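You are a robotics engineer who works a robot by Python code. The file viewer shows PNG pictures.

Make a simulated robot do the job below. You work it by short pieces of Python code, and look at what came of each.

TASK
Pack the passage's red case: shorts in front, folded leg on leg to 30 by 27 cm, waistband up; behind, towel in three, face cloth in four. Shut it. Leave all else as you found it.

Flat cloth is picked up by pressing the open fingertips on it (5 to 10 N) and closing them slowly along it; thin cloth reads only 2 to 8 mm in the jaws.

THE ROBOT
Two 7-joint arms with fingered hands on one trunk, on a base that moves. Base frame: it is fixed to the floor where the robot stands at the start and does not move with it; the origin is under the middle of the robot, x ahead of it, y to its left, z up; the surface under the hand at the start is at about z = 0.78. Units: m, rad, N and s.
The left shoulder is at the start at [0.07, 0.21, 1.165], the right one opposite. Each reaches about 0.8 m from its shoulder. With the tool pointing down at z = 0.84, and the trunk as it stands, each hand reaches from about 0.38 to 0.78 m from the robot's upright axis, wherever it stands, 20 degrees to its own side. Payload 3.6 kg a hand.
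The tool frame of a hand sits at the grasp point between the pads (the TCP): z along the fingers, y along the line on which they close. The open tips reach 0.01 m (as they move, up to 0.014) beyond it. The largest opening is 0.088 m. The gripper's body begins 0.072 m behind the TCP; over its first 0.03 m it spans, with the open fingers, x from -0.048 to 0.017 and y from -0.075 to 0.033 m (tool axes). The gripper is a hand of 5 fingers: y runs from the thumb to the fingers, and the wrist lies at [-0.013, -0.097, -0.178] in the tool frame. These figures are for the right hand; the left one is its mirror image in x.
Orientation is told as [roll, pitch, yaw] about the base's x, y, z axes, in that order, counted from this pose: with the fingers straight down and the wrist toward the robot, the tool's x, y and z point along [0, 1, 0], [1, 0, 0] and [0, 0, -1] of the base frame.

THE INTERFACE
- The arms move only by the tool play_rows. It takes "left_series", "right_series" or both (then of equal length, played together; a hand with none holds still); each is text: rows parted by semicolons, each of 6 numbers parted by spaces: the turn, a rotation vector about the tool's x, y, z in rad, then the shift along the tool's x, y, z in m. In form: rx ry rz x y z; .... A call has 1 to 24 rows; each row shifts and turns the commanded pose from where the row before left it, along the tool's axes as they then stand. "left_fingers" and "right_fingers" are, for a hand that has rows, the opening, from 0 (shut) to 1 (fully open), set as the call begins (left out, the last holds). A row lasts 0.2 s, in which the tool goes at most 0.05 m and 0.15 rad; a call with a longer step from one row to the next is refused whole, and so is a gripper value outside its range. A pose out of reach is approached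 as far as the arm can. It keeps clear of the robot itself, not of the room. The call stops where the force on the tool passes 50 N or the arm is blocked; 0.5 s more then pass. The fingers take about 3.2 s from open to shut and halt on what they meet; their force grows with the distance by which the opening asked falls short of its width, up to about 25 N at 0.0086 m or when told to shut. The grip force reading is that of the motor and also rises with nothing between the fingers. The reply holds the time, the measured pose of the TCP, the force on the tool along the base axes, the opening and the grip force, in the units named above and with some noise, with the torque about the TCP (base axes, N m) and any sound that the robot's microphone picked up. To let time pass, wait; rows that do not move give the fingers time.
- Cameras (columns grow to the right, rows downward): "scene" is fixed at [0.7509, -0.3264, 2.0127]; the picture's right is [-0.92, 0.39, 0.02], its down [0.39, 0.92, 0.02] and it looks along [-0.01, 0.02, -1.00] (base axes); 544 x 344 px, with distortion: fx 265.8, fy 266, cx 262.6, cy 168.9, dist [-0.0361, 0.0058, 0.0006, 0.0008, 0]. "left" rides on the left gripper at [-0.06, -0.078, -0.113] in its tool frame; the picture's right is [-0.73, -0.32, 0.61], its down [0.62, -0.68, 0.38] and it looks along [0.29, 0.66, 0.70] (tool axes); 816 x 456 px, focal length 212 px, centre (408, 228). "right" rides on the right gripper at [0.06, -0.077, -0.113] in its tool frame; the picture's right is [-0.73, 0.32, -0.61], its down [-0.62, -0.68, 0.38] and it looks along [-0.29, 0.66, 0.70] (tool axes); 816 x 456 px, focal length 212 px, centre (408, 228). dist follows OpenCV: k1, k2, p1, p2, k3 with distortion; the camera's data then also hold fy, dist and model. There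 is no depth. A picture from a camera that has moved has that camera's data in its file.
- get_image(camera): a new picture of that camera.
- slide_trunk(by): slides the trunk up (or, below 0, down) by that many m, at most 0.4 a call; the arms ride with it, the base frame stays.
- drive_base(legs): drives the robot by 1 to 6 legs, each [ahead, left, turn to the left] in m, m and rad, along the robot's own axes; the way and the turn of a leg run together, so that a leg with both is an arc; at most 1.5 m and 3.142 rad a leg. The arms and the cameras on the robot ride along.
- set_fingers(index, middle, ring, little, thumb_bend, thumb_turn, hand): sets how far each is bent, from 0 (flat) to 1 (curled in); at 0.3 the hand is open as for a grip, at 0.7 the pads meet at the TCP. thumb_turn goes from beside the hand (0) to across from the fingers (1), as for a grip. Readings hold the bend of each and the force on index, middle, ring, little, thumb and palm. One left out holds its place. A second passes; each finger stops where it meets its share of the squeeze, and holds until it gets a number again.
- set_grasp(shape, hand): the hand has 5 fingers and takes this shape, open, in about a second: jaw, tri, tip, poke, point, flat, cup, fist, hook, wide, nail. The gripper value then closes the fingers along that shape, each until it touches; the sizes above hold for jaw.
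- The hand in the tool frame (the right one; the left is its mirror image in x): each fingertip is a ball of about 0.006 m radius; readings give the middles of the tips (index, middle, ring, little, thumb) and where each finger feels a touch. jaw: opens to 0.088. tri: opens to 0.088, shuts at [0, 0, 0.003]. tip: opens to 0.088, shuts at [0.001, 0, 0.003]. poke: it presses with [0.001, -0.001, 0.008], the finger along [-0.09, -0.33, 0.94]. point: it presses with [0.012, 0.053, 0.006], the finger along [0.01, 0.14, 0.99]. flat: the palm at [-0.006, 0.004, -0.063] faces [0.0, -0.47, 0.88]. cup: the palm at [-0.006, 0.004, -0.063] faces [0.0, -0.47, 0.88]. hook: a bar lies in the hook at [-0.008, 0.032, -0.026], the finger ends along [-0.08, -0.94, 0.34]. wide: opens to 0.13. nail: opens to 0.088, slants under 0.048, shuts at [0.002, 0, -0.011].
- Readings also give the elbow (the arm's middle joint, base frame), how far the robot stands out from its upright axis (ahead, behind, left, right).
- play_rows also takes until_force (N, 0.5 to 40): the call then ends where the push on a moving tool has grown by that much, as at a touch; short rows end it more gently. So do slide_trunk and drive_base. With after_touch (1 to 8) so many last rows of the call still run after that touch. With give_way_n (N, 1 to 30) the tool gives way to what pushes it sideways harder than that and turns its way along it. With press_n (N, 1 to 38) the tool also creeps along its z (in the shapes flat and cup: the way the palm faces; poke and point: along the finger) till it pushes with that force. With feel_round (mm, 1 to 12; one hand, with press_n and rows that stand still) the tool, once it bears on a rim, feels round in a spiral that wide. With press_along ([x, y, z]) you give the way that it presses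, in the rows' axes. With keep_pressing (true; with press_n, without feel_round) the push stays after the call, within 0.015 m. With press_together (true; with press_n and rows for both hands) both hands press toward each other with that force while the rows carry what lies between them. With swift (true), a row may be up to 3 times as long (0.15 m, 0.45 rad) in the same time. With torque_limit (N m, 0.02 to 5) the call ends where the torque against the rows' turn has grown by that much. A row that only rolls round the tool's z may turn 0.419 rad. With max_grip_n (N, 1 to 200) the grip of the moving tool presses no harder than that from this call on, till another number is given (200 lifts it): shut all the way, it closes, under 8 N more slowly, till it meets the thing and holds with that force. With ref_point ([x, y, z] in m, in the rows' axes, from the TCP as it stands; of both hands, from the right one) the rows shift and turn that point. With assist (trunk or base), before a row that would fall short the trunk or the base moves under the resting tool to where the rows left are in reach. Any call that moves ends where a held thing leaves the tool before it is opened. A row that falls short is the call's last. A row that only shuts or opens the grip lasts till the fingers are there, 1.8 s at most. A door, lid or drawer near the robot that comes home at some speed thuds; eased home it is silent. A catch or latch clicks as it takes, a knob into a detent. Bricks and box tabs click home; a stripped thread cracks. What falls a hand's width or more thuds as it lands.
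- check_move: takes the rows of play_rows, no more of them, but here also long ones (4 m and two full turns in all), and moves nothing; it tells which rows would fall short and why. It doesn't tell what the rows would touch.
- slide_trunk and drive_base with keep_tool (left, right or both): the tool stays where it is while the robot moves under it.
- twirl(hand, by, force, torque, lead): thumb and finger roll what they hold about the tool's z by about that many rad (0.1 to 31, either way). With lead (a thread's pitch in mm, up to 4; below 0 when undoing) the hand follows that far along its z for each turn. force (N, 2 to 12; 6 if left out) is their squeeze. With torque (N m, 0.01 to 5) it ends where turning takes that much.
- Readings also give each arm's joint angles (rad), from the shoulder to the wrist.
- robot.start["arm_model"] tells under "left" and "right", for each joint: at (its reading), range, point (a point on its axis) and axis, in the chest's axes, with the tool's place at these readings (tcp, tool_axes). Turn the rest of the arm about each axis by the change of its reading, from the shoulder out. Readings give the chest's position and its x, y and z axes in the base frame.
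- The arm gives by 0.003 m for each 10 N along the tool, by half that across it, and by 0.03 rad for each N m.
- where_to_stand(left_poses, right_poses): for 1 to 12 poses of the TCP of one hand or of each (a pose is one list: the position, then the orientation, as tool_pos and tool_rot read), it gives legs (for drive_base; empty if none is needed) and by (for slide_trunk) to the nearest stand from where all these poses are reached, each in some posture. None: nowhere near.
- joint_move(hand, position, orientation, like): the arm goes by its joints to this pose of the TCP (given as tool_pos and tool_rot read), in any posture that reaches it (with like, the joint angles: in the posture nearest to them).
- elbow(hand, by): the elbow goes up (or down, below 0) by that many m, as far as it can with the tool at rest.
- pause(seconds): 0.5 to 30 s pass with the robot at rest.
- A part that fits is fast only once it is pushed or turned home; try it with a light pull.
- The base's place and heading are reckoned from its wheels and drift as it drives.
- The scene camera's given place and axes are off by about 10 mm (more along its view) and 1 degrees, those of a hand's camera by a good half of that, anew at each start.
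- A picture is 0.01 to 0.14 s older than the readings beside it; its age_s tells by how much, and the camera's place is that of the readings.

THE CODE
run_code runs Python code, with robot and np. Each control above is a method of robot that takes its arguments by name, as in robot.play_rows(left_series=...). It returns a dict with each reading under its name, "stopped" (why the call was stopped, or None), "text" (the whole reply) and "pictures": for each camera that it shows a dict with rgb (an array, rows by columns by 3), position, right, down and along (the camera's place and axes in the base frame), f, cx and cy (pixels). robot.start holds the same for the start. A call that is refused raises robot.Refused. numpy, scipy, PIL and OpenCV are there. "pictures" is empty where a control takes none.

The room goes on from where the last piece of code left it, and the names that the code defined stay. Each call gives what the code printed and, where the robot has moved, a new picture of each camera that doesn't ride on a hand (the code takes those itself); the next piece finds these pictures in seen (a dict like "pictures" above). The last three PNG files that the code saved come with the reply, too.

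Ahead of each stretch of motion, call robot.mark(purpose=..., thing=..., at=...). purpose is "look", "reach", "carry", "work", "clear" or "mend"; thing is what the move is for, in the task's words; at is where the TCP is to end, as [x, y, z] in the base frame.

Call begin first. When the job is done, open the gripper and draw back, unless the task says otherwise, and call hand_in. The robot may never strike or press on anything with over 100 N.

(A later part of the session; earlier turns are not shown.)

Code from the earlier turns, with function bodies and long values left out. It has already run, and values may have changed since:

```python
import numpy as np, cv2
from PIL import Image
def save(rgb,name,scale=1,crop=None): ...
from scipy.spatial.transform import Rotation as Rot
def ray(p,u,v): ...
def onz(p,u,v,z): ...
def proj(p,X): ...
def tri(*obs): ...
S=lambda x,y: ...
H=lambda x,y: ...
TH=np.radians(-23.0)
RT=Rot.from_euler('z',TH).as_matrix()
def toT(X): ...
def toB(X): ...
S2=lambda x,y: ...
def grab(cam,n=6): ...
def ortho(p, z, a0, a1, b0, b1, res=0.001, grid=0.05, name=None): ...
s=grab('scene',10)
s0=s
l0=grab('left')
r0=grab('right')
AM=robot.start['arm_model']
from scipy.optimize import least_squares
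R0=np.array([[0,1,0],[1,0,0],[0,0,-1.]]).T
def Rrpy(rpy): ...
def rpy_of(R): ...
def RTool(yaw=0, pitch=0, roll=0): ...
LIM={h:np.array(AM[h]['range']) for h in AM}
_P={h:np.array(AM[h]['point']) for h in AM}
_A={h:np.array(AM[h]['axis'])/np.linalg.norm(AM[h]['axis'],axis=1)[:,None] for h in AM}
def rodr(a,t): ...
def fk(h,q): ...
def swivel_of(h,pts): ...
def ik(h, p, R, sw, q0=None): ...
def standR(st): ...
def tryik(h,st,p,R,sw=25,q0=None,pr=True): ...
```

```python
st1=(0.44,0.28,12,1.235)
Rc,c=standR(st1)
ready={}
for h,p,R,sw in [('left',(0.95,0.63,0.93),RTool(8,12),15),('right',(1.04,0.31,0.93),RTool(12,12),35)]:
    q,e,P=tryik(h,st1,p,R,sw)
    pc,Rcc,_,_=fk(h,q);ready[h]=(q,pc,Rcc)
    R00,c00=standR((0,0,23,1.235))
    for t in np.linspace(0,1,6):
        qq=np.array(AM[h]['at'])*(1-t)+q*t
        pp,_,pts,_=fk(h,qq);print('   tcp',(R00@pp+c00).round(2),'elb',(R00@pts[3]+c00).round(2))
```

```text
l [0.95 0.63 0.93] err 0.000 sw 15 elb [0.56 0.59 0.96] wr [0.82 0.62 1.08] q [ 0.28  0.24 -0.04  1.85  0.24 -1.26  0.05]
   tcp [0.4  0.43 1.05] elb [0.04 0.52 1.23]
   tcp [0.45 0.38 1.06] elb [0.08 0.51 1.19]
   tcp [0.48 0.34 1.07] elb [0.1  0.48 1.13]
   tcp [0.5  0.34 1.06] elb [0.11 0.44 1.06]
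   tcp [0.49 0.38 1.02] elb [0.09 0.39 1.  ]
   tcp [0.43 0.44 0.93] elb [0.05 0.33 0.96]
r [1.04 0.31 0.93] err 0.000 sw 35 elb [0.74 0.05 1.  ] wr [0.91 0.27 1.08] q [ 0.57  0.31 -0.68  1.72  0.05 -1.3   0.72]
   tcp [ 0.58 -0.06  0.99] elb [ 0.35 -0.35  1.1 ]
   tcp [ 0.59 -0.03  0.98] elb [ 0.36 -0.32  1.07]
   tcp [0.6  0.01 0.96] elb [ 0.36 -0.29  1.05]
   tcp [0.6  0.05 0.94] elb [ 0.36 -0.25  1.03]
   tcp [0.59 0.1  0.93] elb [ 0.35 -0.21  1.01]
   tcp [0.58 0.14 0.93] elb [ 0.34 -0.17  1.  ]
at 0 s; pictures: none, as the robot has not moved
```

```python
LOG=[]
class G: pass
g=G(); g.last=robot.start; g.off=np.zeros(3); g.dpsi=0.0
def Tmat(): return Rot.from_euler('z',TH+g.dpsi).as_matrix()
def toT(X): return np.asarray(X)@Tmat()+g.off
def toB(X): return (np.asarray(X)-g.off)@Tmat().T
def pose(h,r=None):
    r=r or g.last
    return toT(r[h+'_tool_pos']),Tmat().T@Rrpy(r[h+'_tool_rot'])
def ypr(R):
    y,p,r=Rot.from_matrix(R@R0.T).as_euler('ZYX',degrees=True);return np.array([y,-p,r]).round(1)
def stand(r=None):
    r=r or g.last;c=toT(r['chest position']);x=Tmat().T@np.array(r['chest axes'][0])
    return (c[0],c[1],np.degrees(np.arctan2(x[1],x[0])),c[2])
def show(r=None,hands=('left','right')):
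    r=r or g.last
    print('t',r['time_s'],'stopped:',r['stopped'],'stand',np.round(stand(r),3))
    for h in hands:
        p,R=pose(h,r);q=r[h+'_joint angles']
        print(' ',h[0],p.round(4),ypr(R),'F',(np.array(r[h+'_ft_force'])@Tmat()).round(1),'w',r[h+'_grip_width'],'gf',r[h+'_grip_force'],'ff',r[h+'_finger forces'],'\n     elb',toT(r[h+'_elbow']).round(3),'sw %.0f'%swivel_of(h,fk(h,q)[2]),'q',np.round(q,2))
    extra=[x for x in r['text'].split('\n') if not x.startswith(('left_','right_','time_s','trunk travel','robot x','stands out','chest '))]
    if extra: print('  >',' | '.join(extra))
def do(name,quiet=False,**k):
    r=getattr(robot,name)(**k);g.last=r;LOG.append((name,k,{a:b for a,b in r.items() if a!='pictures'}))
    if not quiet: show(r)
    return r
def jm(h,pc,Rc_,q):
    c=np.array(g.last['chest position']);A=np.array(g.last['chest axes']).T
    return do('joint_move',hand=h,position=list(map(float,c+A@pc)),orientation=list(map(float,rpy_of(A@Rc_))),like=list(map(float,q)))
def mark(purpose,thing,at): robot.mark(purpose=purpose,thing=thing,at=[round(float(x),3) for x in toB(at)])
print(Rrpy(robot.start['left_tool_rot']))
mark('reach','shorts',(1.12,0.31,0.79))
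do('slide_trunk',by=0.07)
for h in ('right','left'):
    q,pc,Rcc=ready[h];jm(h,pc,Rcc,q)
VIEWS=[]
def look(tag,cams=('scene','left','right'),n=4):
    d={c:grab(c,n) for c in cams};d['r']={a:b for a,b in g.last.items() if a!='pictures'};d['tag']=tag;VIEWS.append(d);return d
VIEWS.append(dict(scene=s0,left=l0,right=r0,r=robot.start,tag='start'))
v=look('ready')
save(v['left']['rgb'],'l.png',1.5);save(v['right']['rgb'],'r.png',1.5)
```

```text
[[-0.002  1.    -0.002]
 [ 1.     0.002 -0.   ]
 [-0.    -0.002 -1.   ]]
t 1.4 stopped: None stand [ 0.003  0.001 23.     1.235]
  l [0.4013 0.4314 1.05  ] [23.1 -0.1  0.1] F [ 0.1  0.3 -0.7] w 0.0878 gf 0.1 ff [0.0, 0.0, 0.0, 0.0, 0.1, 0.0] 
     elb [0.038 0.524 1.23 ] sw 90 q [ 1.54  1.08 -1.55  2.    1.01 -1.2   1.03]
  r [ 0.5867 -0.0585  0.9898] [22.7 -0.1  0.2] F [-0.5 -0.4 -0.4] w 0.0878 gf 0.0 ff [0.0, 0.0, 0.1, 0.1, 0.0, 0.1] 
     elb [ 0.353 -0.352  1.101] sw 65 q [ 0.58  1.01 -0.57  2.03  0.76 -1.35  0.71]
t 3.8 stopped: None stand [ 0.003  0.002 23.006  1.234]
  l [0.4014 0.4321 1.0505] [23.1 -0.1 -0. ] F [ 0.1 -0.1 -0.3] w 0.0878 gf 0.0 ff [0.1, 0.0, 0.0, 0.1, 0.0, 0.0] 
     elb [0.038 0.524 1.23 ] sw 89 q [ 1.54  1.08 -1.55  2.    1.01 -1.2   1.03]
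  r [0.5853 0.1446 0.929 ] [23.  11.8  0.1] F [-0.6 -0.3 -0.4] w 0.0878 gf 0.0 ff [0.1, 0.0, 0.1, 0.0, 0.0, 0.0] 
     elb [ 0.336 -0.166  0.992] sw 33 q [ 0.55  0.3  -0.65  1.74  0.04 -1.31  0.7 ]
t 6.4 stopped: None stand [ 0.003  0.002 23.006  1.234]
  l [0.437  0.4435 0.926 ] [19.1 11.7 -0.2] F [-0.1 -0.2  0.3] w 0.0878 gf 0.1 ff [0.1, 0.1, 0.1, 0.0, 0.1, 0.1] 
     elb [0.054 0.333 0.956] sw 16 q [ 0.28  0.25 -0.04  1.85  0.25 -1.26  0.06]
  r [0.5854 0.1442 0.9292] [23.  11.8  0.1] F [-0.1  0.3 -0.2] w 0.0878 gf 0.1 ff [0.0, 0.1, 0.1, 0.0, 0.0, 0.1] 
     elb [ 0.336 -0.166  0.992] sw 34 q [ 0.55  0.3  -0.65  1.74  0.04 -1.31  0.7 ]
at 6 s; pictures: scene, l.png, r.png
```

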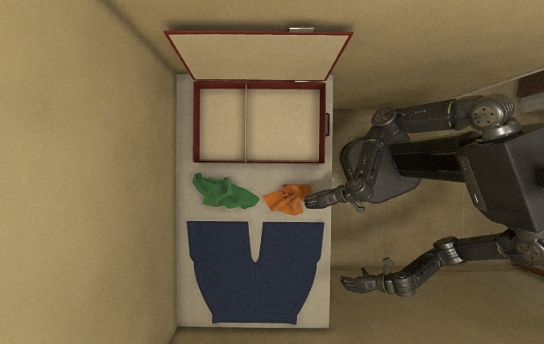

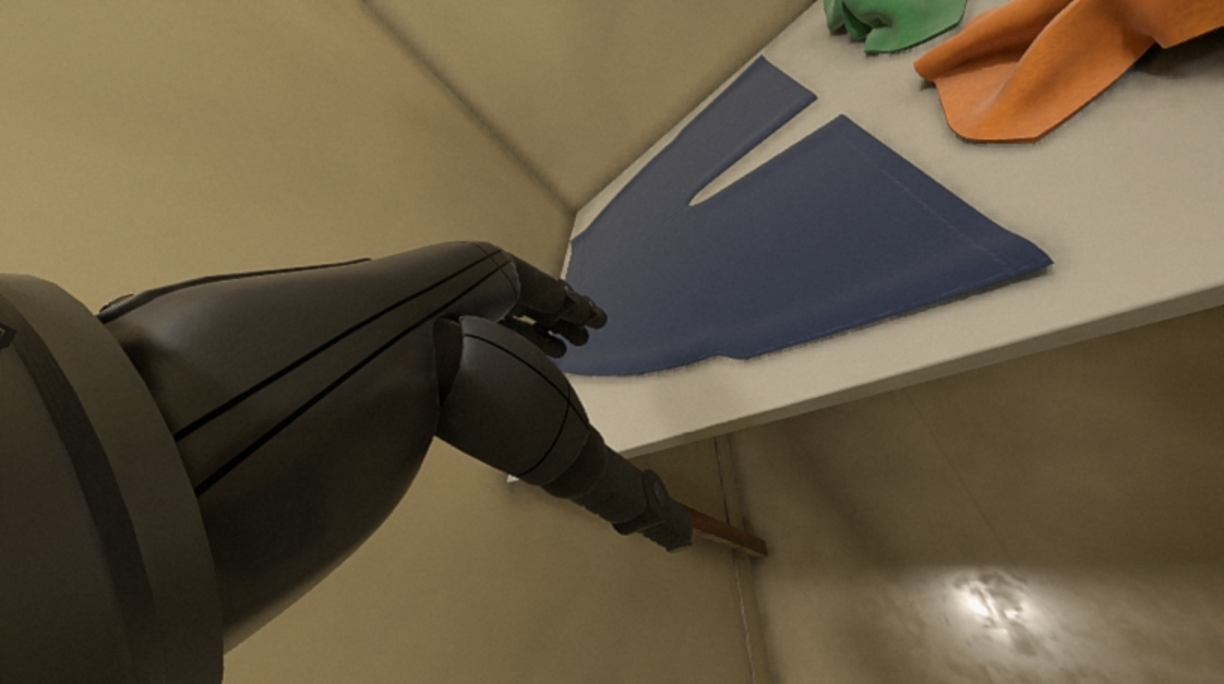

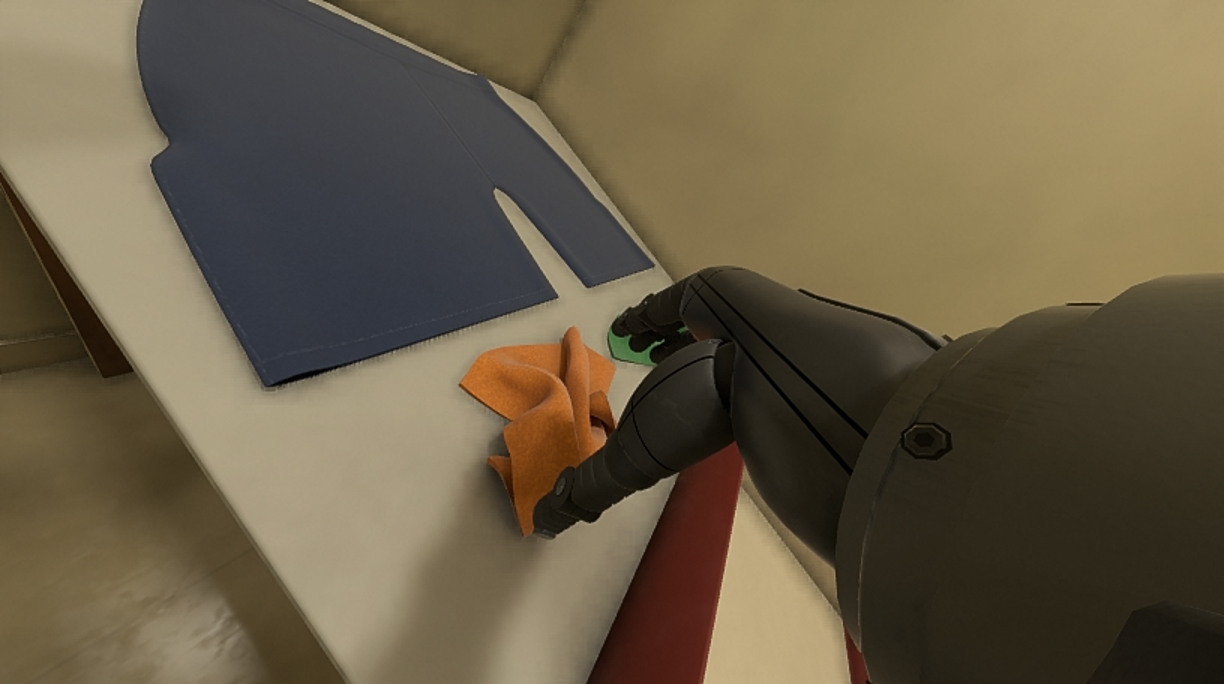

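```python
def crops(items,name,half=16,sc=7,cols=6):
    # items: (pic,u,v,label) in native px
    tiles=[]
    for p,u,v,lab in items:
        M=np.array([[sc,0,half*sc-u*sc],[0,sc,half*sc-v*sc]],float)
        t=cv2.warpAffine(p['rgb'],M,(2*half*sc,2*half*sc),flags=cv2.INTER_CUBIC)
        t=np.clip(t.astype(float)*1.3,0,255).astype(np.uint8)
        cv2.drawMarker(t,(half*sc,half*sc),(255,0,0),cv2.MARKER_CROSS,14,1);cv2.putText(t,lab,(2,12),0,0.45,(255,255,0),1,cv2.LINE_AA);tiles.append(t)
    while len(tiles)%cols: tiles.append(np.zeros_like(tiles[0]))
    Image.fromarray(np.vstack([np.hstack(tiles[i:i+cols]) for i in range(0,len(tiles),cols)])).save(name)
V0,V1=VIEWS
OBS=[(0,'scene','P1',*S(736,850)),(0,'left','P1',*H(947,262)),(0,'right','P1',*H(126,72)),(1,'left','P1',*H(1053,263)),(1,'right','P1',*H(266,386)),
(0,'scene','P2',*S(493,848)),(0,'left','P2',*H(823,89)),(0,'right','P2',*H(501,121)),(1,'left','P2',*H(842,114)),(1,'right','P2',*H(558,297)),
(0,'scene','P3',*S(432,847)),(0,'left','P3',*H(804,62)),(0,'right','P3',*H(543,126)),(1,'left','P3',*H(817,97)),(1,'right','P3',*H(587,287)),
(0,'scene','P4',*S(188,844)),(0,'right','P4',*H(645,136)),(1,'left','P4',*H(762,56)),(1,'right','P4',*H(654,265)),
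(0,'scene','P5',*S(461,1010)),(0,'left','P5',*H(679,165)),(0,'right','P5',*H(445,5)),(1,'left','P5',*H(690,205)),(1,'right','P5',*H(495,188)),
(0,'scene','FL',*S(148,1266)),(0,'left','FL',*H(555,153)),(1,'left','FL',*H(576,212)),(1,'right','FL',*H(536,101)),
(0,'scene','NL',*S(755,1272)),(1,'left','NL',*H(508,479)),
(0,'scene','O1',*S(617,822)),(0,'scene','O2',*S(652,806)),(0,'left','O2',*H(963,151)),(0,'right','O2',*H(353,147)),(1,'left','O2',*H(1034,140)),(1,'right','O2',*H(459,384))]
crops([(VIEWS[i][c],u,v,f'{i}{c[0]} {n}') for i,c,n,u,v in OBS],'c.png',half=14,sc=7,cols=7)
```

```text
at 6 s; pictures: c.png
```

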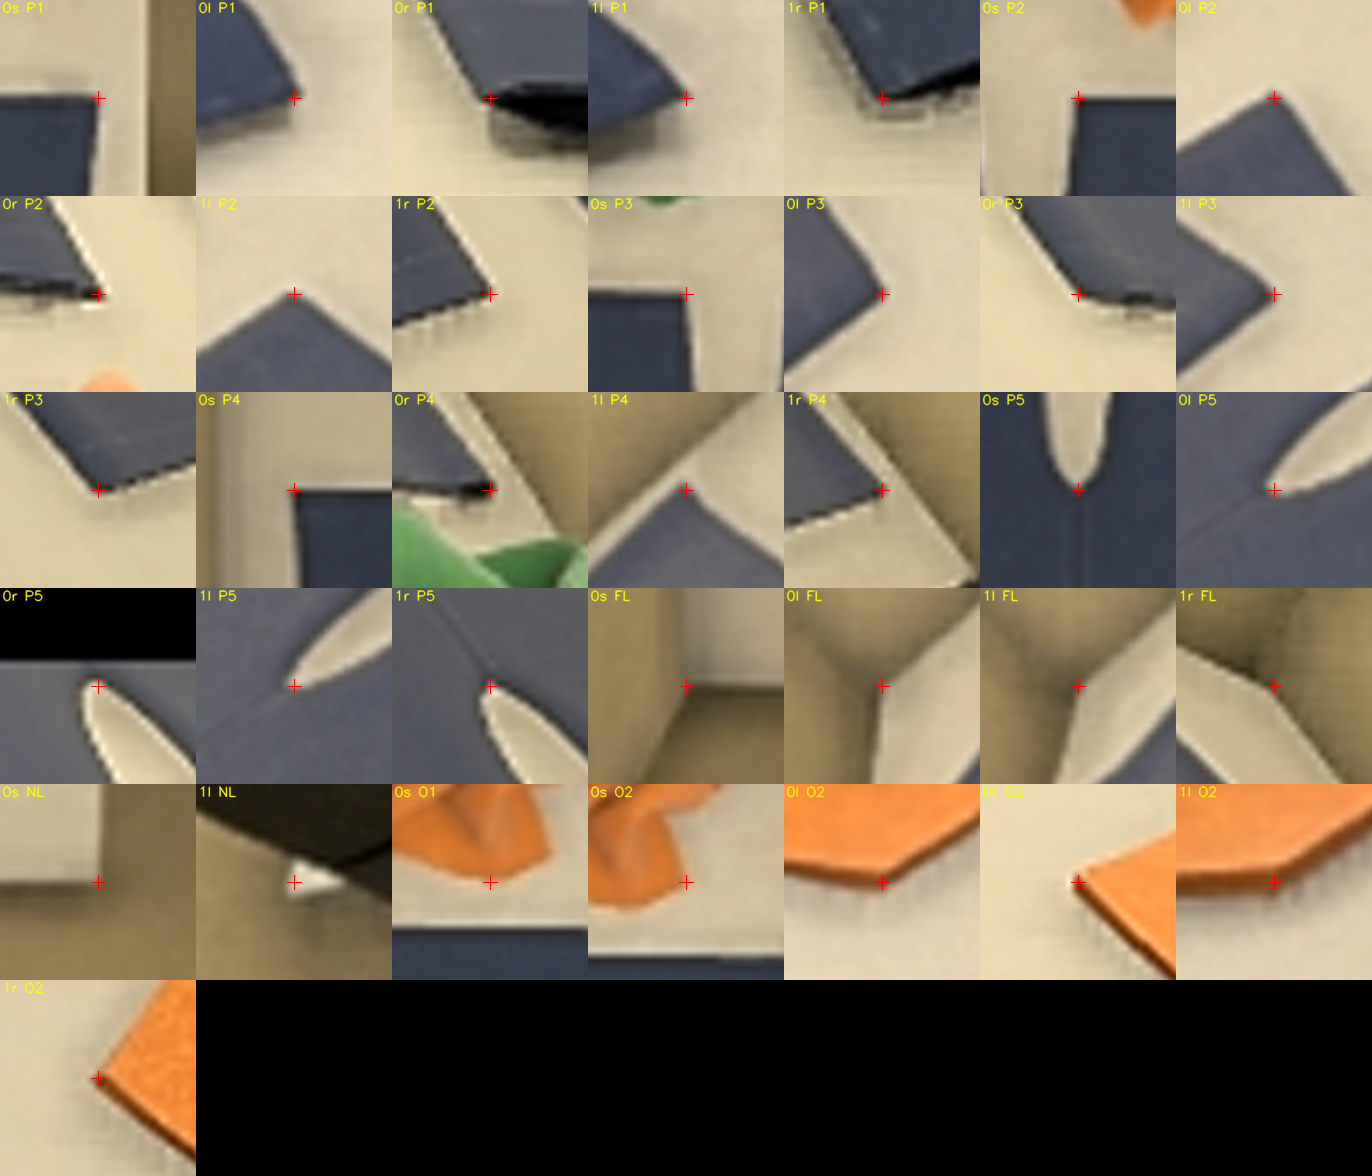

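```python
def corr(p,x):
    R=np.array([p['right'],p['down'],p['along']]).T
    U,_,Vt=np.linalg.svd(R);R=U@Vt
    R2=R@Rot.from_rotvec(x[:3]).as_matrix();q=dict(p)
    q['position']=np.array(p['position'])+R@x[3:6];q['right'],q['down'],q['along']=R2.T;return q
OBS=[o for o in OBS if o[2]!='O1']
names=sorted({o[2] for o in OBS});CI={'scene':0,'left':1,'right':2}
X0=np.array([tri(*[(VIEWS[i][c],u,v) for i,c,n,u,v in OBS if n==m])[0] for m in names])
def resid(x):
    cam=x[:18].reshape(3,6);zt=x[18];X=x[19:].reshape(-1,3);r=[]
    for i,c,n,u,v in OBS:
        r+=list((proj(corr(VIEWS[i][c],cam[CI[c]]),X[names.index(n)])[0]-(u,v))/(0.4 if c=='scene' else 0.9))
    r+=list(cam[0,:3]/0.012)+list(cam[0,3:]/[0.007,0.007,0.015])
    for k in (1,2): r+=list(cam[k,:3]/0.007)+list(cam[k,3:]/0.004)
    for n,dz,sg in (('P2',.003,.002),('P3',.003,.002),('P5',.004,.002),('FL',0,.001),('NL',0,.001),('P1',.006,.003),('P4',.006,.003)): r.append((X[names.index(n),2]-zt-dz)/sg)
    r.append((zt-0.78)/0.01)
    return np.array(r)
sol=least_squares(resid,np.r_[np.zeros(18),0.78,X0.ravel()],loss='soft_l1')
CAL={c:sol.x[6*k:6*k+6] for c,k in CI.items()};print(CAL,sol.x[18],np.sqrt(np.mean(sol.fun**2)))
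for n,X in zip(names,sol.x[19:].reshape(-1,3)): print(n,toT(X))
it=[]
for h in ('left','right'):
    r=V1['r'];P=np.array(r[h+'_tool_pos'])+np.array(r[h+'_fingertips'])@Rrpy(r[h+'_tool_rot']).T
    for lab,pp in (('raw',V1[h]),('cal',corr(V1[h],CAL[h]))):
        for k in (0,1,4): it.append((V1[h],*proj(pp,P[k])[0],f'{h} {lab} {k}'))
crops(it,'c.png',half=22,sc=5,cols=6)
```

```text
{'scene': array([-0.0012, -0.0101, -0.0091,  0.0015,  0.0016,  0.0136]), 'left': array([-0.0054,  0.001 , -0.0007, -0.0008,  0.0064,  0.0108]), 'right': array([-0.0059, -0.0046,  0.0006,  0.0055,  0.0045, -0.0014])} 0.7775773097714369 0.5718955083752566
FL [1.2041 0.765  0.7778]
NL [0.4893 0.763  0.7778]
O2 [0.6208 0.2119 0.7808]
P1 [0.5231 0.259  0.7828]
P2 [0.8031 0.2607 0.7803]
P3 [0.8745 0.2615 0.781 ]
P4 [1.1546 0.2625 0.7837]
P5 [0.8389 0.4493 0.7788]
at 6 s; pictures: c.png
```

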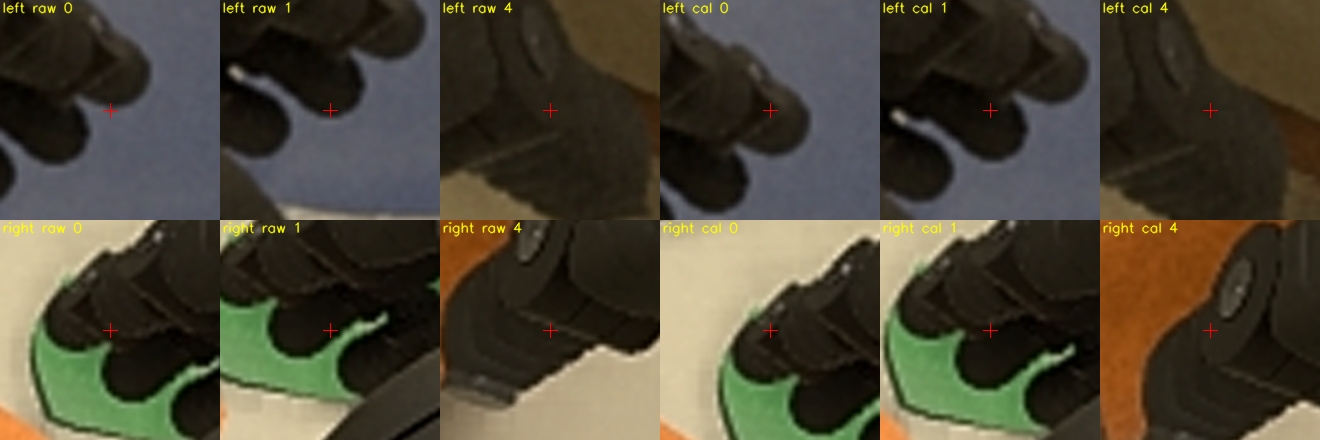

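```python
_grab=grab
def grab(cam,n=4):
    p=_grab(cam,n);q=corr(p,CAL[cam]);q['raw']={k:v for k,v in p.items() if k!='rgb'};return q
def leg_to(a,b,psi):
    st=stand();d=Rot.from_euler('z',-st[2],degrees=True).as_matrix()[:2,:2]@np.array([a-st[0],b-st[1]]);t=np.radians(psi-st[2])
    if abs(t)>1e-3:
        V=np.array([[np.sin(t),-(1-np.cos(t))],[1-np.cos(t),np.sin(t)]])/t;d=np.linalg.solve(V,d)
    return [float(d[0]),float(d[1]),float(t)]
L=leg_to(0.44,0.28,12);print(L)
do('drive_base',legs=[L])
v=look('stand1')
save(v['left']['rgb'],'l.png',1.5);save(v['right']['rgb'],'r.png',1.5)
ortho(v['scene'],0.78,0.3,1.25,-0.45,0.85,name='o.png');
```

```text
[0.501363744268395, 0.13419693198551688, -0.19208621771904294]
t 10.5 stopped: None stand [ 0.439  0.279 12.461  1.234]
  l [0.9464 0.6339 0.927 ] [ 8.6 11.7 -0.1] F [ 0.2 -0.1  0.3] w 0.0878 gf 0.1 ff [0.0, 0.0, 0.0, 0.0, 0.0, 0.0] 
     elb [0.55  0.595 0.957] sw 16 q [ 0.28  0.25 -0.05  1.86  0.25 -1.26  0.06]
  r [1.0377 0.3127 0.9295] [12.4 11.8  0.1] F [0.6 0.2 0.4] w 0.0878 gf 0.0 ff [0.0, 0.1, 0.0, 0.0, 0.1, 0.0] 
     elb [0.737 0.053 0.992] sw 34 q [ 0.55  0.3  -0.65  1.74  0.04 -1.31  0.7 ]
at 10 s; pictures: scene, l.png, r.png, o.png
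```

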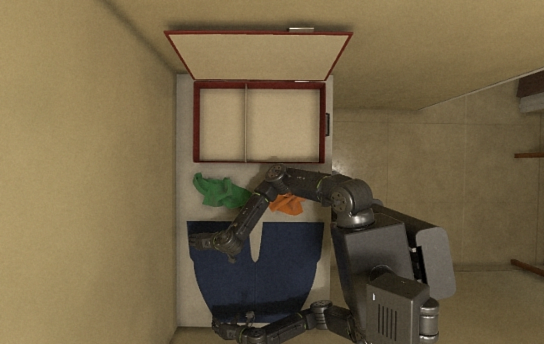

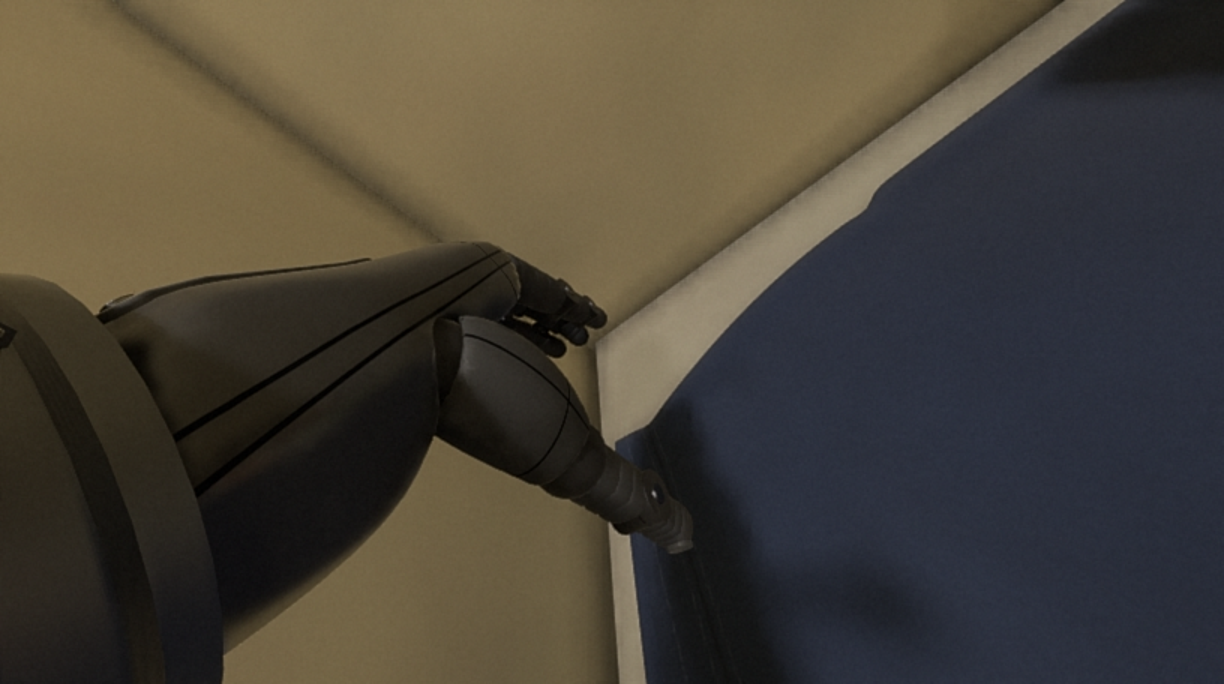

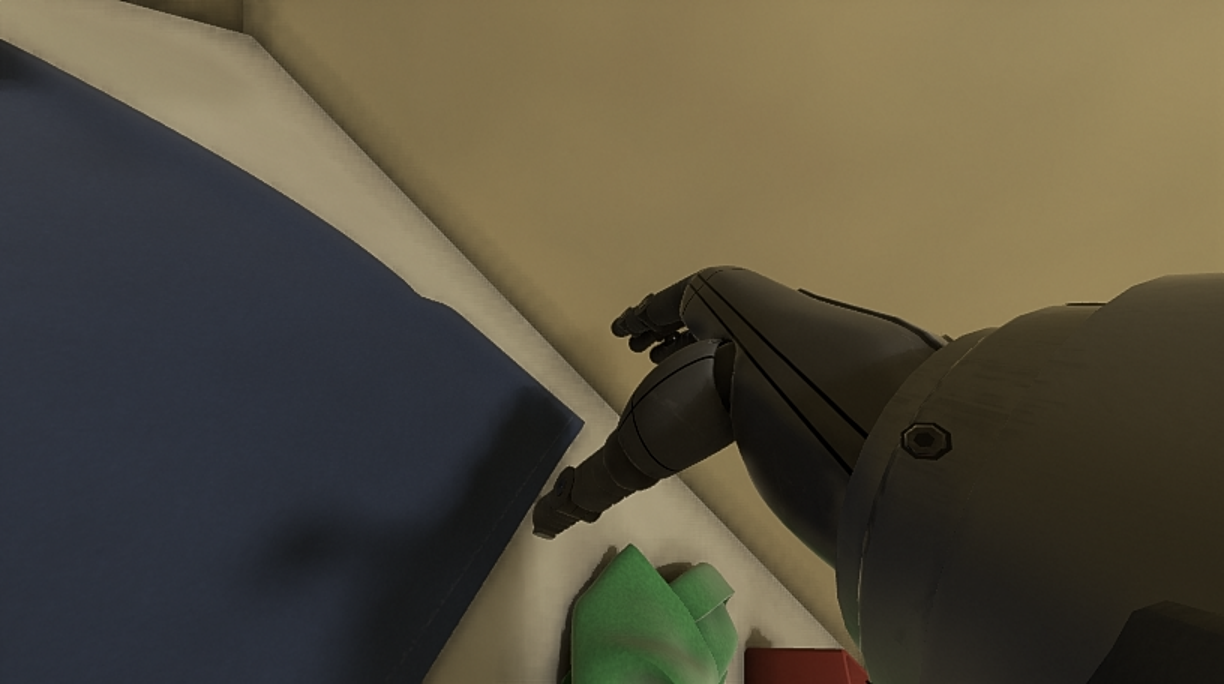

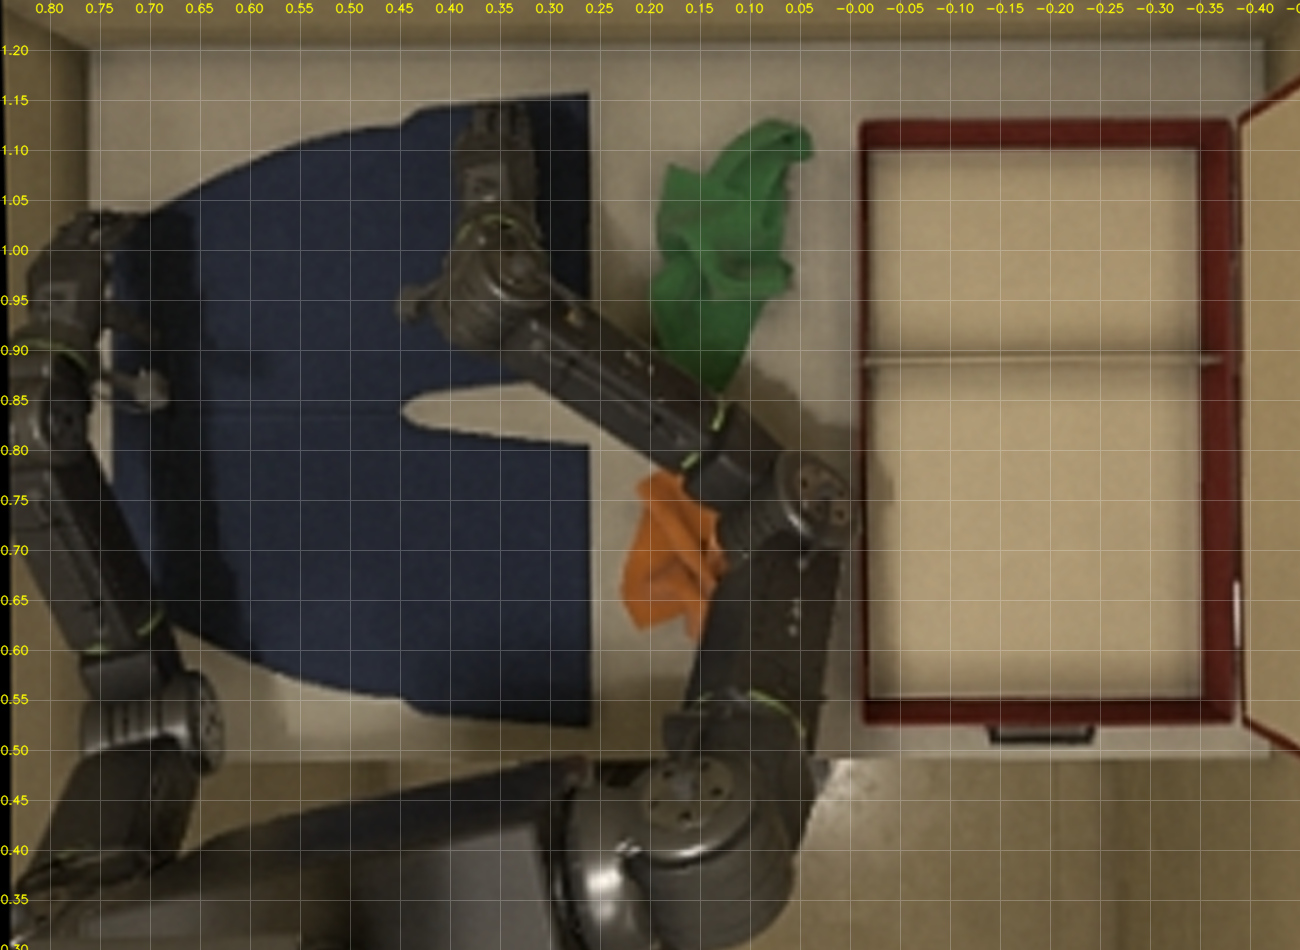

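```python
ZT=0.778
def inT(p,cam):
    q=dict(p)
    if cam=='scene': M=RT;o=np.zeros(3)
    else: M=Tmat();o=g.off
    q['position']=np.array(p['position'])@M+o
    for k in ('right','down','along'): q[k]=np.array(p[k])@M
    return q
def ortho(p,z,a0,a1,b0,b1,res=0.001,grid=0.05,name=None,gain=1.0):
    A=np.arange(a1,a0,-res);B=np.arange(b1,b0,-res)
    aa,bb=np.meshgrid(A,B,indexing='ij')
    X=np.stack([aa.ravel(),bb.ravel(),np.full(aa.size,z)],1)
    Y=X-np.array(p['position']);c=np.stack([Y@np.array(p['right']),Y@np.array(p['down']),Y@np.array(p['along'])],1)
    x=c[:,0]/c[:,2];y=c[:,1]/c[:,2]
    if 'dist' in p:
        k1,k2,p1,p2,k3=p['dist'];r2=x*x+y*y;f=1+k1*r2+k2*r2*r2
        x,y=x*f+2*p1*x*y+p2*(r2+2*x*x),y*f+p1*(r2+2*y*y)+2*p2*x*y
    u=x*p['f']+p['cx'];v=y*p.get('fy',p['f'])+p['cy'];u[c[:,2]<=0.01]=-10
    im=cv2.remap(p['rgb'],u.reshape(aa.shape).astype(np.float32),v.reshape(aa.shape).astype(np.float32),cv2.INTER_CUBIC)
    if gain!=1: im=bright(im,gain)
    if grid:
        ov=im.copy()
        for a in np.arange(np.ceil(a0/grid)*grid,a1,grid):
            yy=int(round((a1-a)/res));cv2.line(ov,(0,yy),(im.shape[1],yy),(255,255,255),1)
        for b in np.arange(np.ceil(b0/grid)*grid,b1,grid):
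            xx=int(round((b1-b)/res));cv2.line(ov,(xx,0),(xx,im.shape[0]),(255,255,255),1)
        im=cv2.addWeighted(im,0.8,ov,0.2,0)
        for a in np.arange(np.ceil(a0/grid)*grid,a1,grid):
            cv2.putText(im,'%.2f'%a,(0,int((a1-a)/res)+4),0,0.4,(255,255,0),1,cv2.LINE_AA)
        for b in np.arange(np.ceil(b0/grid)*grid,b1,grid):
            cv2.putText(im,'%.2f'%b,(int((b1-b)/res)-15,12),0,0.4,(255,255,0),1,cv2.LINE_AA)
    if name: Image.fromarray(im).save(name)
    return im
def bright(im,gm): return (255*(im/255.)**(1/gm)).astype(np.uint8)
def look(tag,cams=('scene','left','right'),n=4):
    d={'B':{c:grab(c,n) for c in cams}}
    for c in cams: d[c]=inT(d['B'][c],c)
    d['r']={a:b for a,b in g.last.items() if a!='pictures'};d['tag']=tag;d['off']=(g.off.copy(),g.dpsi);VIEWS.append(d);return d
S0=inT(corr(s0,CAL['scene']),'scene')
v=look('stand1')
box=(0.85,1.25,0.15,0.8)
ref=ortho(S0,ZT+.004,*box,grid=0)
m=(ref[...,2].astype(int)-ref[...,0]>-22).astype(np.uint8)
cs,_=cv2.findContours(m,cv2.RETR_LIST,cv2.CHAIN_APPROX_NONE)
out=[]
for c in ('left','right'):
    im=ortho(v[c],ZT+.004,*box,gain=1.5);cv2.drawContours(im,cs,-1,(255,0,0),1);out.append(im)
im=ortho(S0,ZT+.004,*box,gain=1.5);cv2.drawContours(im,cs,-1,(255,0,0),1)
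Image.fromarray(np.vstack([np.hstack(out),np.hstack([im,im*0])])).save('o.png')
```

```text
at 10 s; pictures: o.png
```

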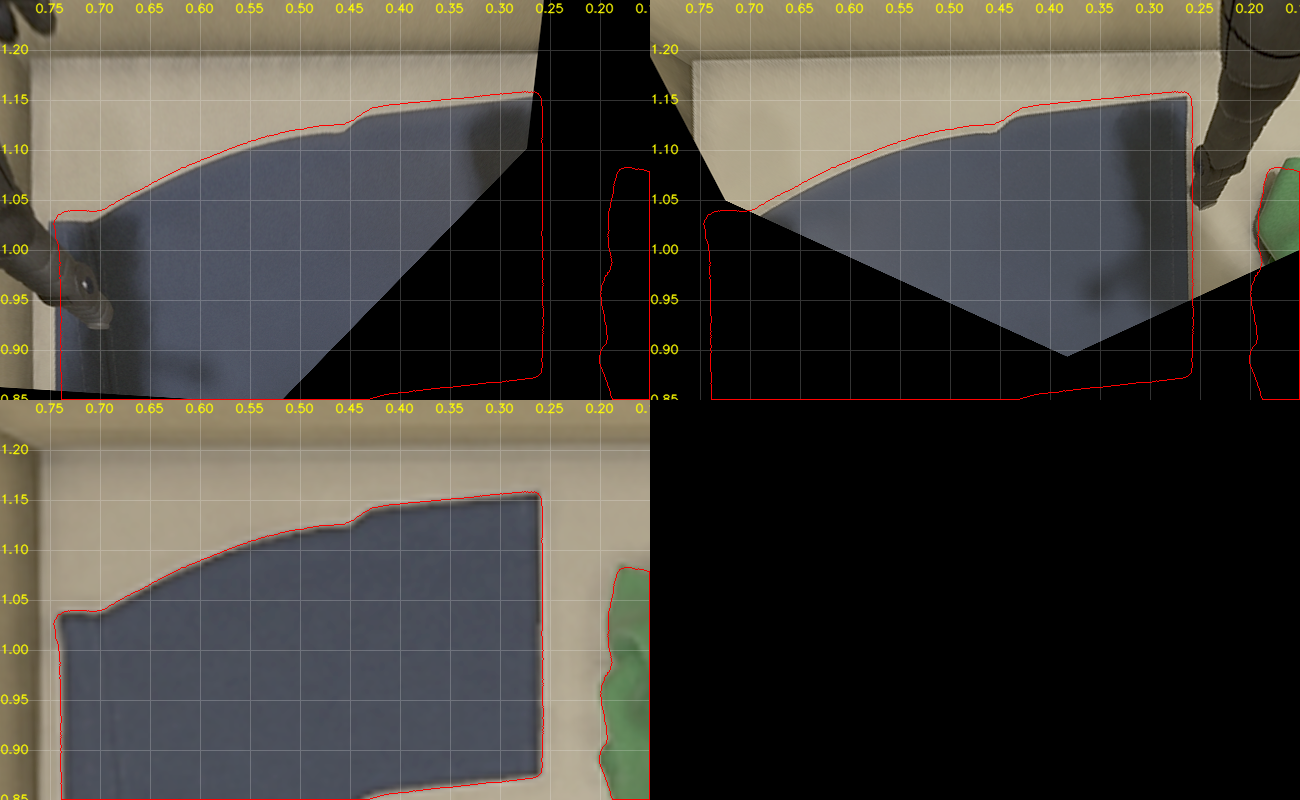

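```python
from scipy.spatial.transform import Slerp
from scipy.interpolate import CubicSpline,PchipInterpolator
g.off=np.array([0.006,-0.004,0])
def sample(h,wps,n,ease=True,start=None,ts=None):
    p0,Rs=start or pose(h)
    P=np.array([p0]+[np.array(w[0],float) for w in wps]);Rl=[Rs]
    for w in wps: Rl.append(Rl[-1] if w[1] is None else w[1])
    RR=Rot.from_matrix(Rl)
    if ts is None:
        d=np.maximum(np.linalg.norm(np.diff(P,axis=0),axis=1)/0.05,(RR[:-1].inv()*RR[1:]).magnitude()/0.15)+1e-4
        t=np.r_[0,np.cumsum(d)]/d.sum()
    else: t=np.r_[0,ts]/ts[-1]
    u=np.linspace(0,1,n+1)
    if ease: u=0.55*u+0.45*(0.5-0.5*np.cos(np.pi*u))
    u=np.clip(u,0,1)
    pos=PchipInterpolator(t,P)(u) if len(P)>2 else P[0]+(P[1]-P[0])*u[:,None]
    return pos,Slerp(t,RR)(np.clip(u,t[0],t[-1])).as_matrix()
def rows_of(pos,Rs):
    return np.array([np.r_[Rot.from_matrix(Rs[i].T@Rs[i+1]).as_rotvec(),Rs[i].T@(pos[i+1]-pos[i])] for i in range(len(pos)-1)])
def txt(rows): return '; '.join(' '.join('%.5f'%x for x in r) for r in rows)
def plan(left=None,right=None,step=0.035,rstep=0.12,n=None,ease=True,hold=0,ts=None):
    W={h:w for h,w in (('left',left),('right',right)) if w is not None}
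    for k in ([n] if n else range(1,25)):
        Rw={h:rows_of(*sample(h,w,k,ease,ts=ts)) for h,w in W.items()}
        if all(np.linalg.norm(r[:,3:],axis=1).max()<=step and np.linalg.norm(r[:,:3],axis=1).max()<=rstep for r in Rw.values()): break
    return {h+'_series':txt(np.vstack([r,np.zeros((hold,6))])) for h,r in Rw.items()}
def chk(pl):
    t=robot.check_move(**pl)['text'];print('check:',' | '.join(x for x in t.split('\n') if 'fingertips' not in x));return t.startswith('every row')
def go(left=None,right=None,step=0.035,rstep=0.12,n=None,ease=True,hold=0,ts=None,check=True,**k):
    pl=plan(left,right,step,rstep,n,ease,hold,ts)
    if check and not chk(pl): print('NOT RUN');return None
    return do('play_rows',**pl,**k)
def tips(h,r=None):
    r=r or g.last;p,R=pose(h,r);return p+np.array(r[h+'_fingertips'])@R.T
mark('reach','shorts',(1.108,0.325,0.795))
go(left=[((1.0,0.655,0.86),RTool(12,3)),((1.008,0.66,0.806),RTool(14))],right=[((1.098,0.322,0.86),RTool(8,3)),((1.106,0.325,0.806),RTool(6))],left_fingers=0.6,right_fingers=0.6,step=0.03)
print(tips('left'),tips('right'),g.last['left_fingertips'],g.last['right_fingertips'])
v=look('pre1')
save(bright(v['left']['rgb'],1.5),'l.png',1.5);save(bright(v['right']['rgb'],1.5),'r.png',1.5)
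```

```text
check: every row is in reach
t 13.0 stopped: None stand [ 0.446  0.276 12.461  1.234]
  l [1.0082 0.6596 0.8068] [14.  -0.   0.2] F [ 0.4  0.2 -0.1] w 0.0527 gf 0.1 ff [0.0, 0.2, 0.0, 0.1, 0.1, 0.0] 
     elb [0.62  0.594 0.988] sw 18 q [ 0.52  0.22 -0.16  1.18  0.21 -1.02  0.1 ]
  r [1.1065 0.3254 0.8058] [ 6.1 -0.   0.1] F [-0.3 -0.5  0.3] w 0.0538 gf 0.1 ff [0.0, 0.0, 0.1, 0.1, 0.1, 0.0] 
     elb [0.78  0.123 1.026] sw 34 q [ 0.76  0.09 -0.72  0.93  0.11 -1.    0.74]
  > left joints allow a turn about the tool's z of: [1.047, -1.396] | right joints allow a turn about the tool's z of: [0.698, -1.047]
[[1.0406 0.6619 0.8038]
 [1.0382 0.6764 0.8036]
 [1.0343 0.6901 0.8072]
 [1.0327 0.7024 0.8166]
 [0.9768 0.6516 0.8029]] [[1.1375 0.3333 0.8029]
 [1.1401 0.3199 0.8031]
 [1.1422 0.3059 0.8061]
 [1.1446 0.2944 0.8161]
 [1.0736 0.3216 0.8029]] [[-0.0057, 0.032, 0.003], [0.009, 0.0332, 0.0032], [0.0232, 0.0327, -0.0003], [0.0356, 0.0342, -0.0097], [-0.0002, -0.0324, 0.0039]] [[0.0046, 0.0317, 0.0029], [-0.009, 0.0328, 0.0027], [-0.0232, 0.0334, -0.0003], [-0.0348, 0.0346, -0.0104], [-0.0003, -0.0331, 0.0029]]
at 13 s; pictures: scene, l.png, r.png
```

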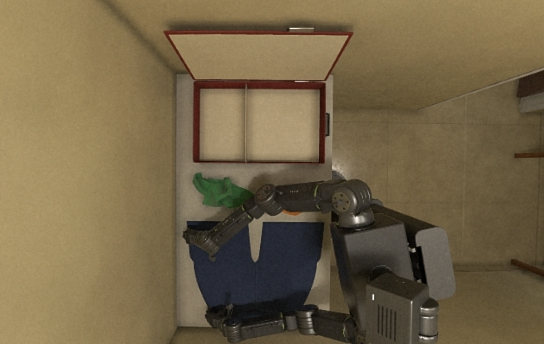

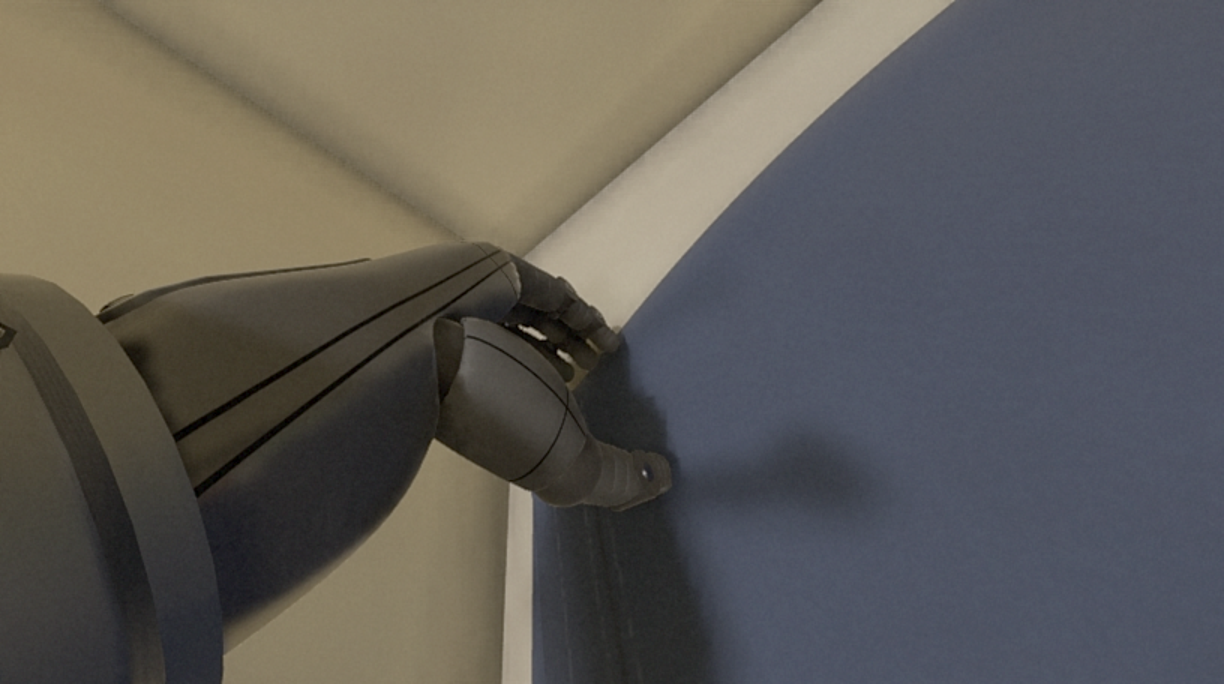

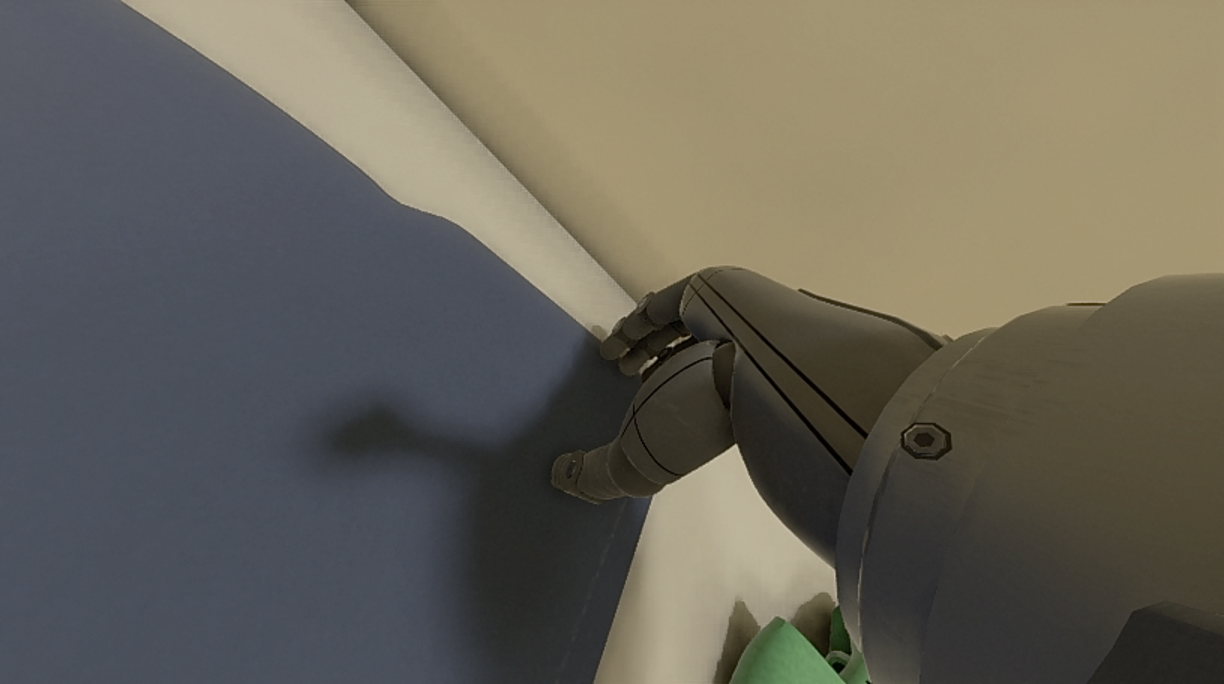

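```python
def Z(n,row=(0,0,0,0,0,0)): return txt(np.tile(np.array(row,float),(n,1)))
mark('work','shorts',(1.106,0.325,0.79))
do('play_rows',left_series=Z(3,(0,0,0,0,0,0.003))+'; '+Z(5),right_series=Z(3,(0,0,0,0,0,0.003))+'; '+Z(5),press_n=7)
print(tips('left'),tips('right'))
```

```text
t 15.0 stopped: None stand [ 0.444  0.275 12.461  1.234]
  l [1.0085 0.6598 0.7913] [14.   0.2  0.2] F [0.2 0.2 7. ] w 0.0527 gf 0.0 ff [0.1, 0.0, 0.0, 0.1, 0.0, 0.0] 
     elb [0.623 0.592 0.988] sw 18 q [ 0.52  0.21 -0.17  1.11  0.21 -0.96  0.09]
  r [1.1069 0.3258 0.7915] [6.2 0.2 0.1] F [ 0.2 -0.3  6.5] w 0.0529 gf 0.0 ff [0.0, 0.0, 0.0, 0.0, 0.2, 0.0] 
     elb [0.78  0.131 1.028] sw 34 q [ 0.76  0.07 -0.73  0.85  0.1  -0.93  0.74]
  > left joints allow a turn about the tool's z of: [0.873, -1.222] | right joints allow a turn about the tool's z of: [0.524, -0.873]
[[1.041  0.662  0.7884]
 [1.0378 0.6762 0.7894]
 [1.0346 0.6902 0.7918]
 [1.0331 0.7026 0.8012]
 [0.9766 0.6517 0.7879]] [[1.1379 0.3338 0.7887]
 [1.1395 0.3209 0.7875]
 [1.1426 0.3063 0.7919]
 [1.145  0.2949 0.8019]
 [1.074  0.3219 0.7885]]
at 15 s; pictures: scene
```

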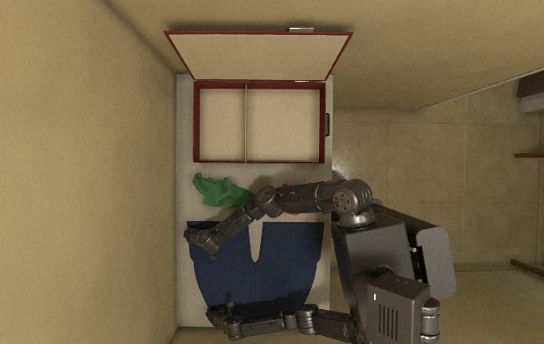

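```python
rr=Z(10,(0,0,0,0,-0.002,0))+'; '+Z(4)
do('play_rows',left_series=rr,right_series=rr,left_fingers=0,right_fingers=0,press_n=7)
def pics(tag,gm=1.5,box=None,cams=('left','right')):
    v=look(tag)
    for c in cams: save(bright(v[c]['rgb'],gm),c[0]+'.png',1.5)
    if box: ortho(v['scene'],ZT+.005,*box,name='o.png',gain=gm)
    return v
v=pics('pinch1')
```

```text
t 18.4 stopped: None stand [ 0.443  0.274 12.45   1.235]
  l [0.9888 0.6538 0.792 ] [13.9  0.1  0.2] F [ 0.2 -1.3  7.2] w 0.0 gf 25.1 ff [0.0, 0.1, 0.0, 0.0, 0.1, 0.0] 
     elb [0.603 0.592 0.976] sw 18 q [ 0.44  0.23 -0.16  1.23  0.2  -1.    0.11]
  r [1.0857 0.3226 0.7919] [6.1 0.2 0.1] F [-1.7 -0.7  6.8] w 0.0 gf 24.5 ff [0.0, 0.0, 0.0, 0.0, 0.0, 0.1] 
     elb [0.766 0.114 1.012] sw 34 q [ 0.69  0.11 -0.73  1.01  0.08 -1.01  0.77]
  > left joints allow a turn about the tool's z of: [1.047, -1.571] | right joints allow a turn about the tool's z of: [0.873, -1.222]
at 18 s; pictures: scene, l.png, r.png
```

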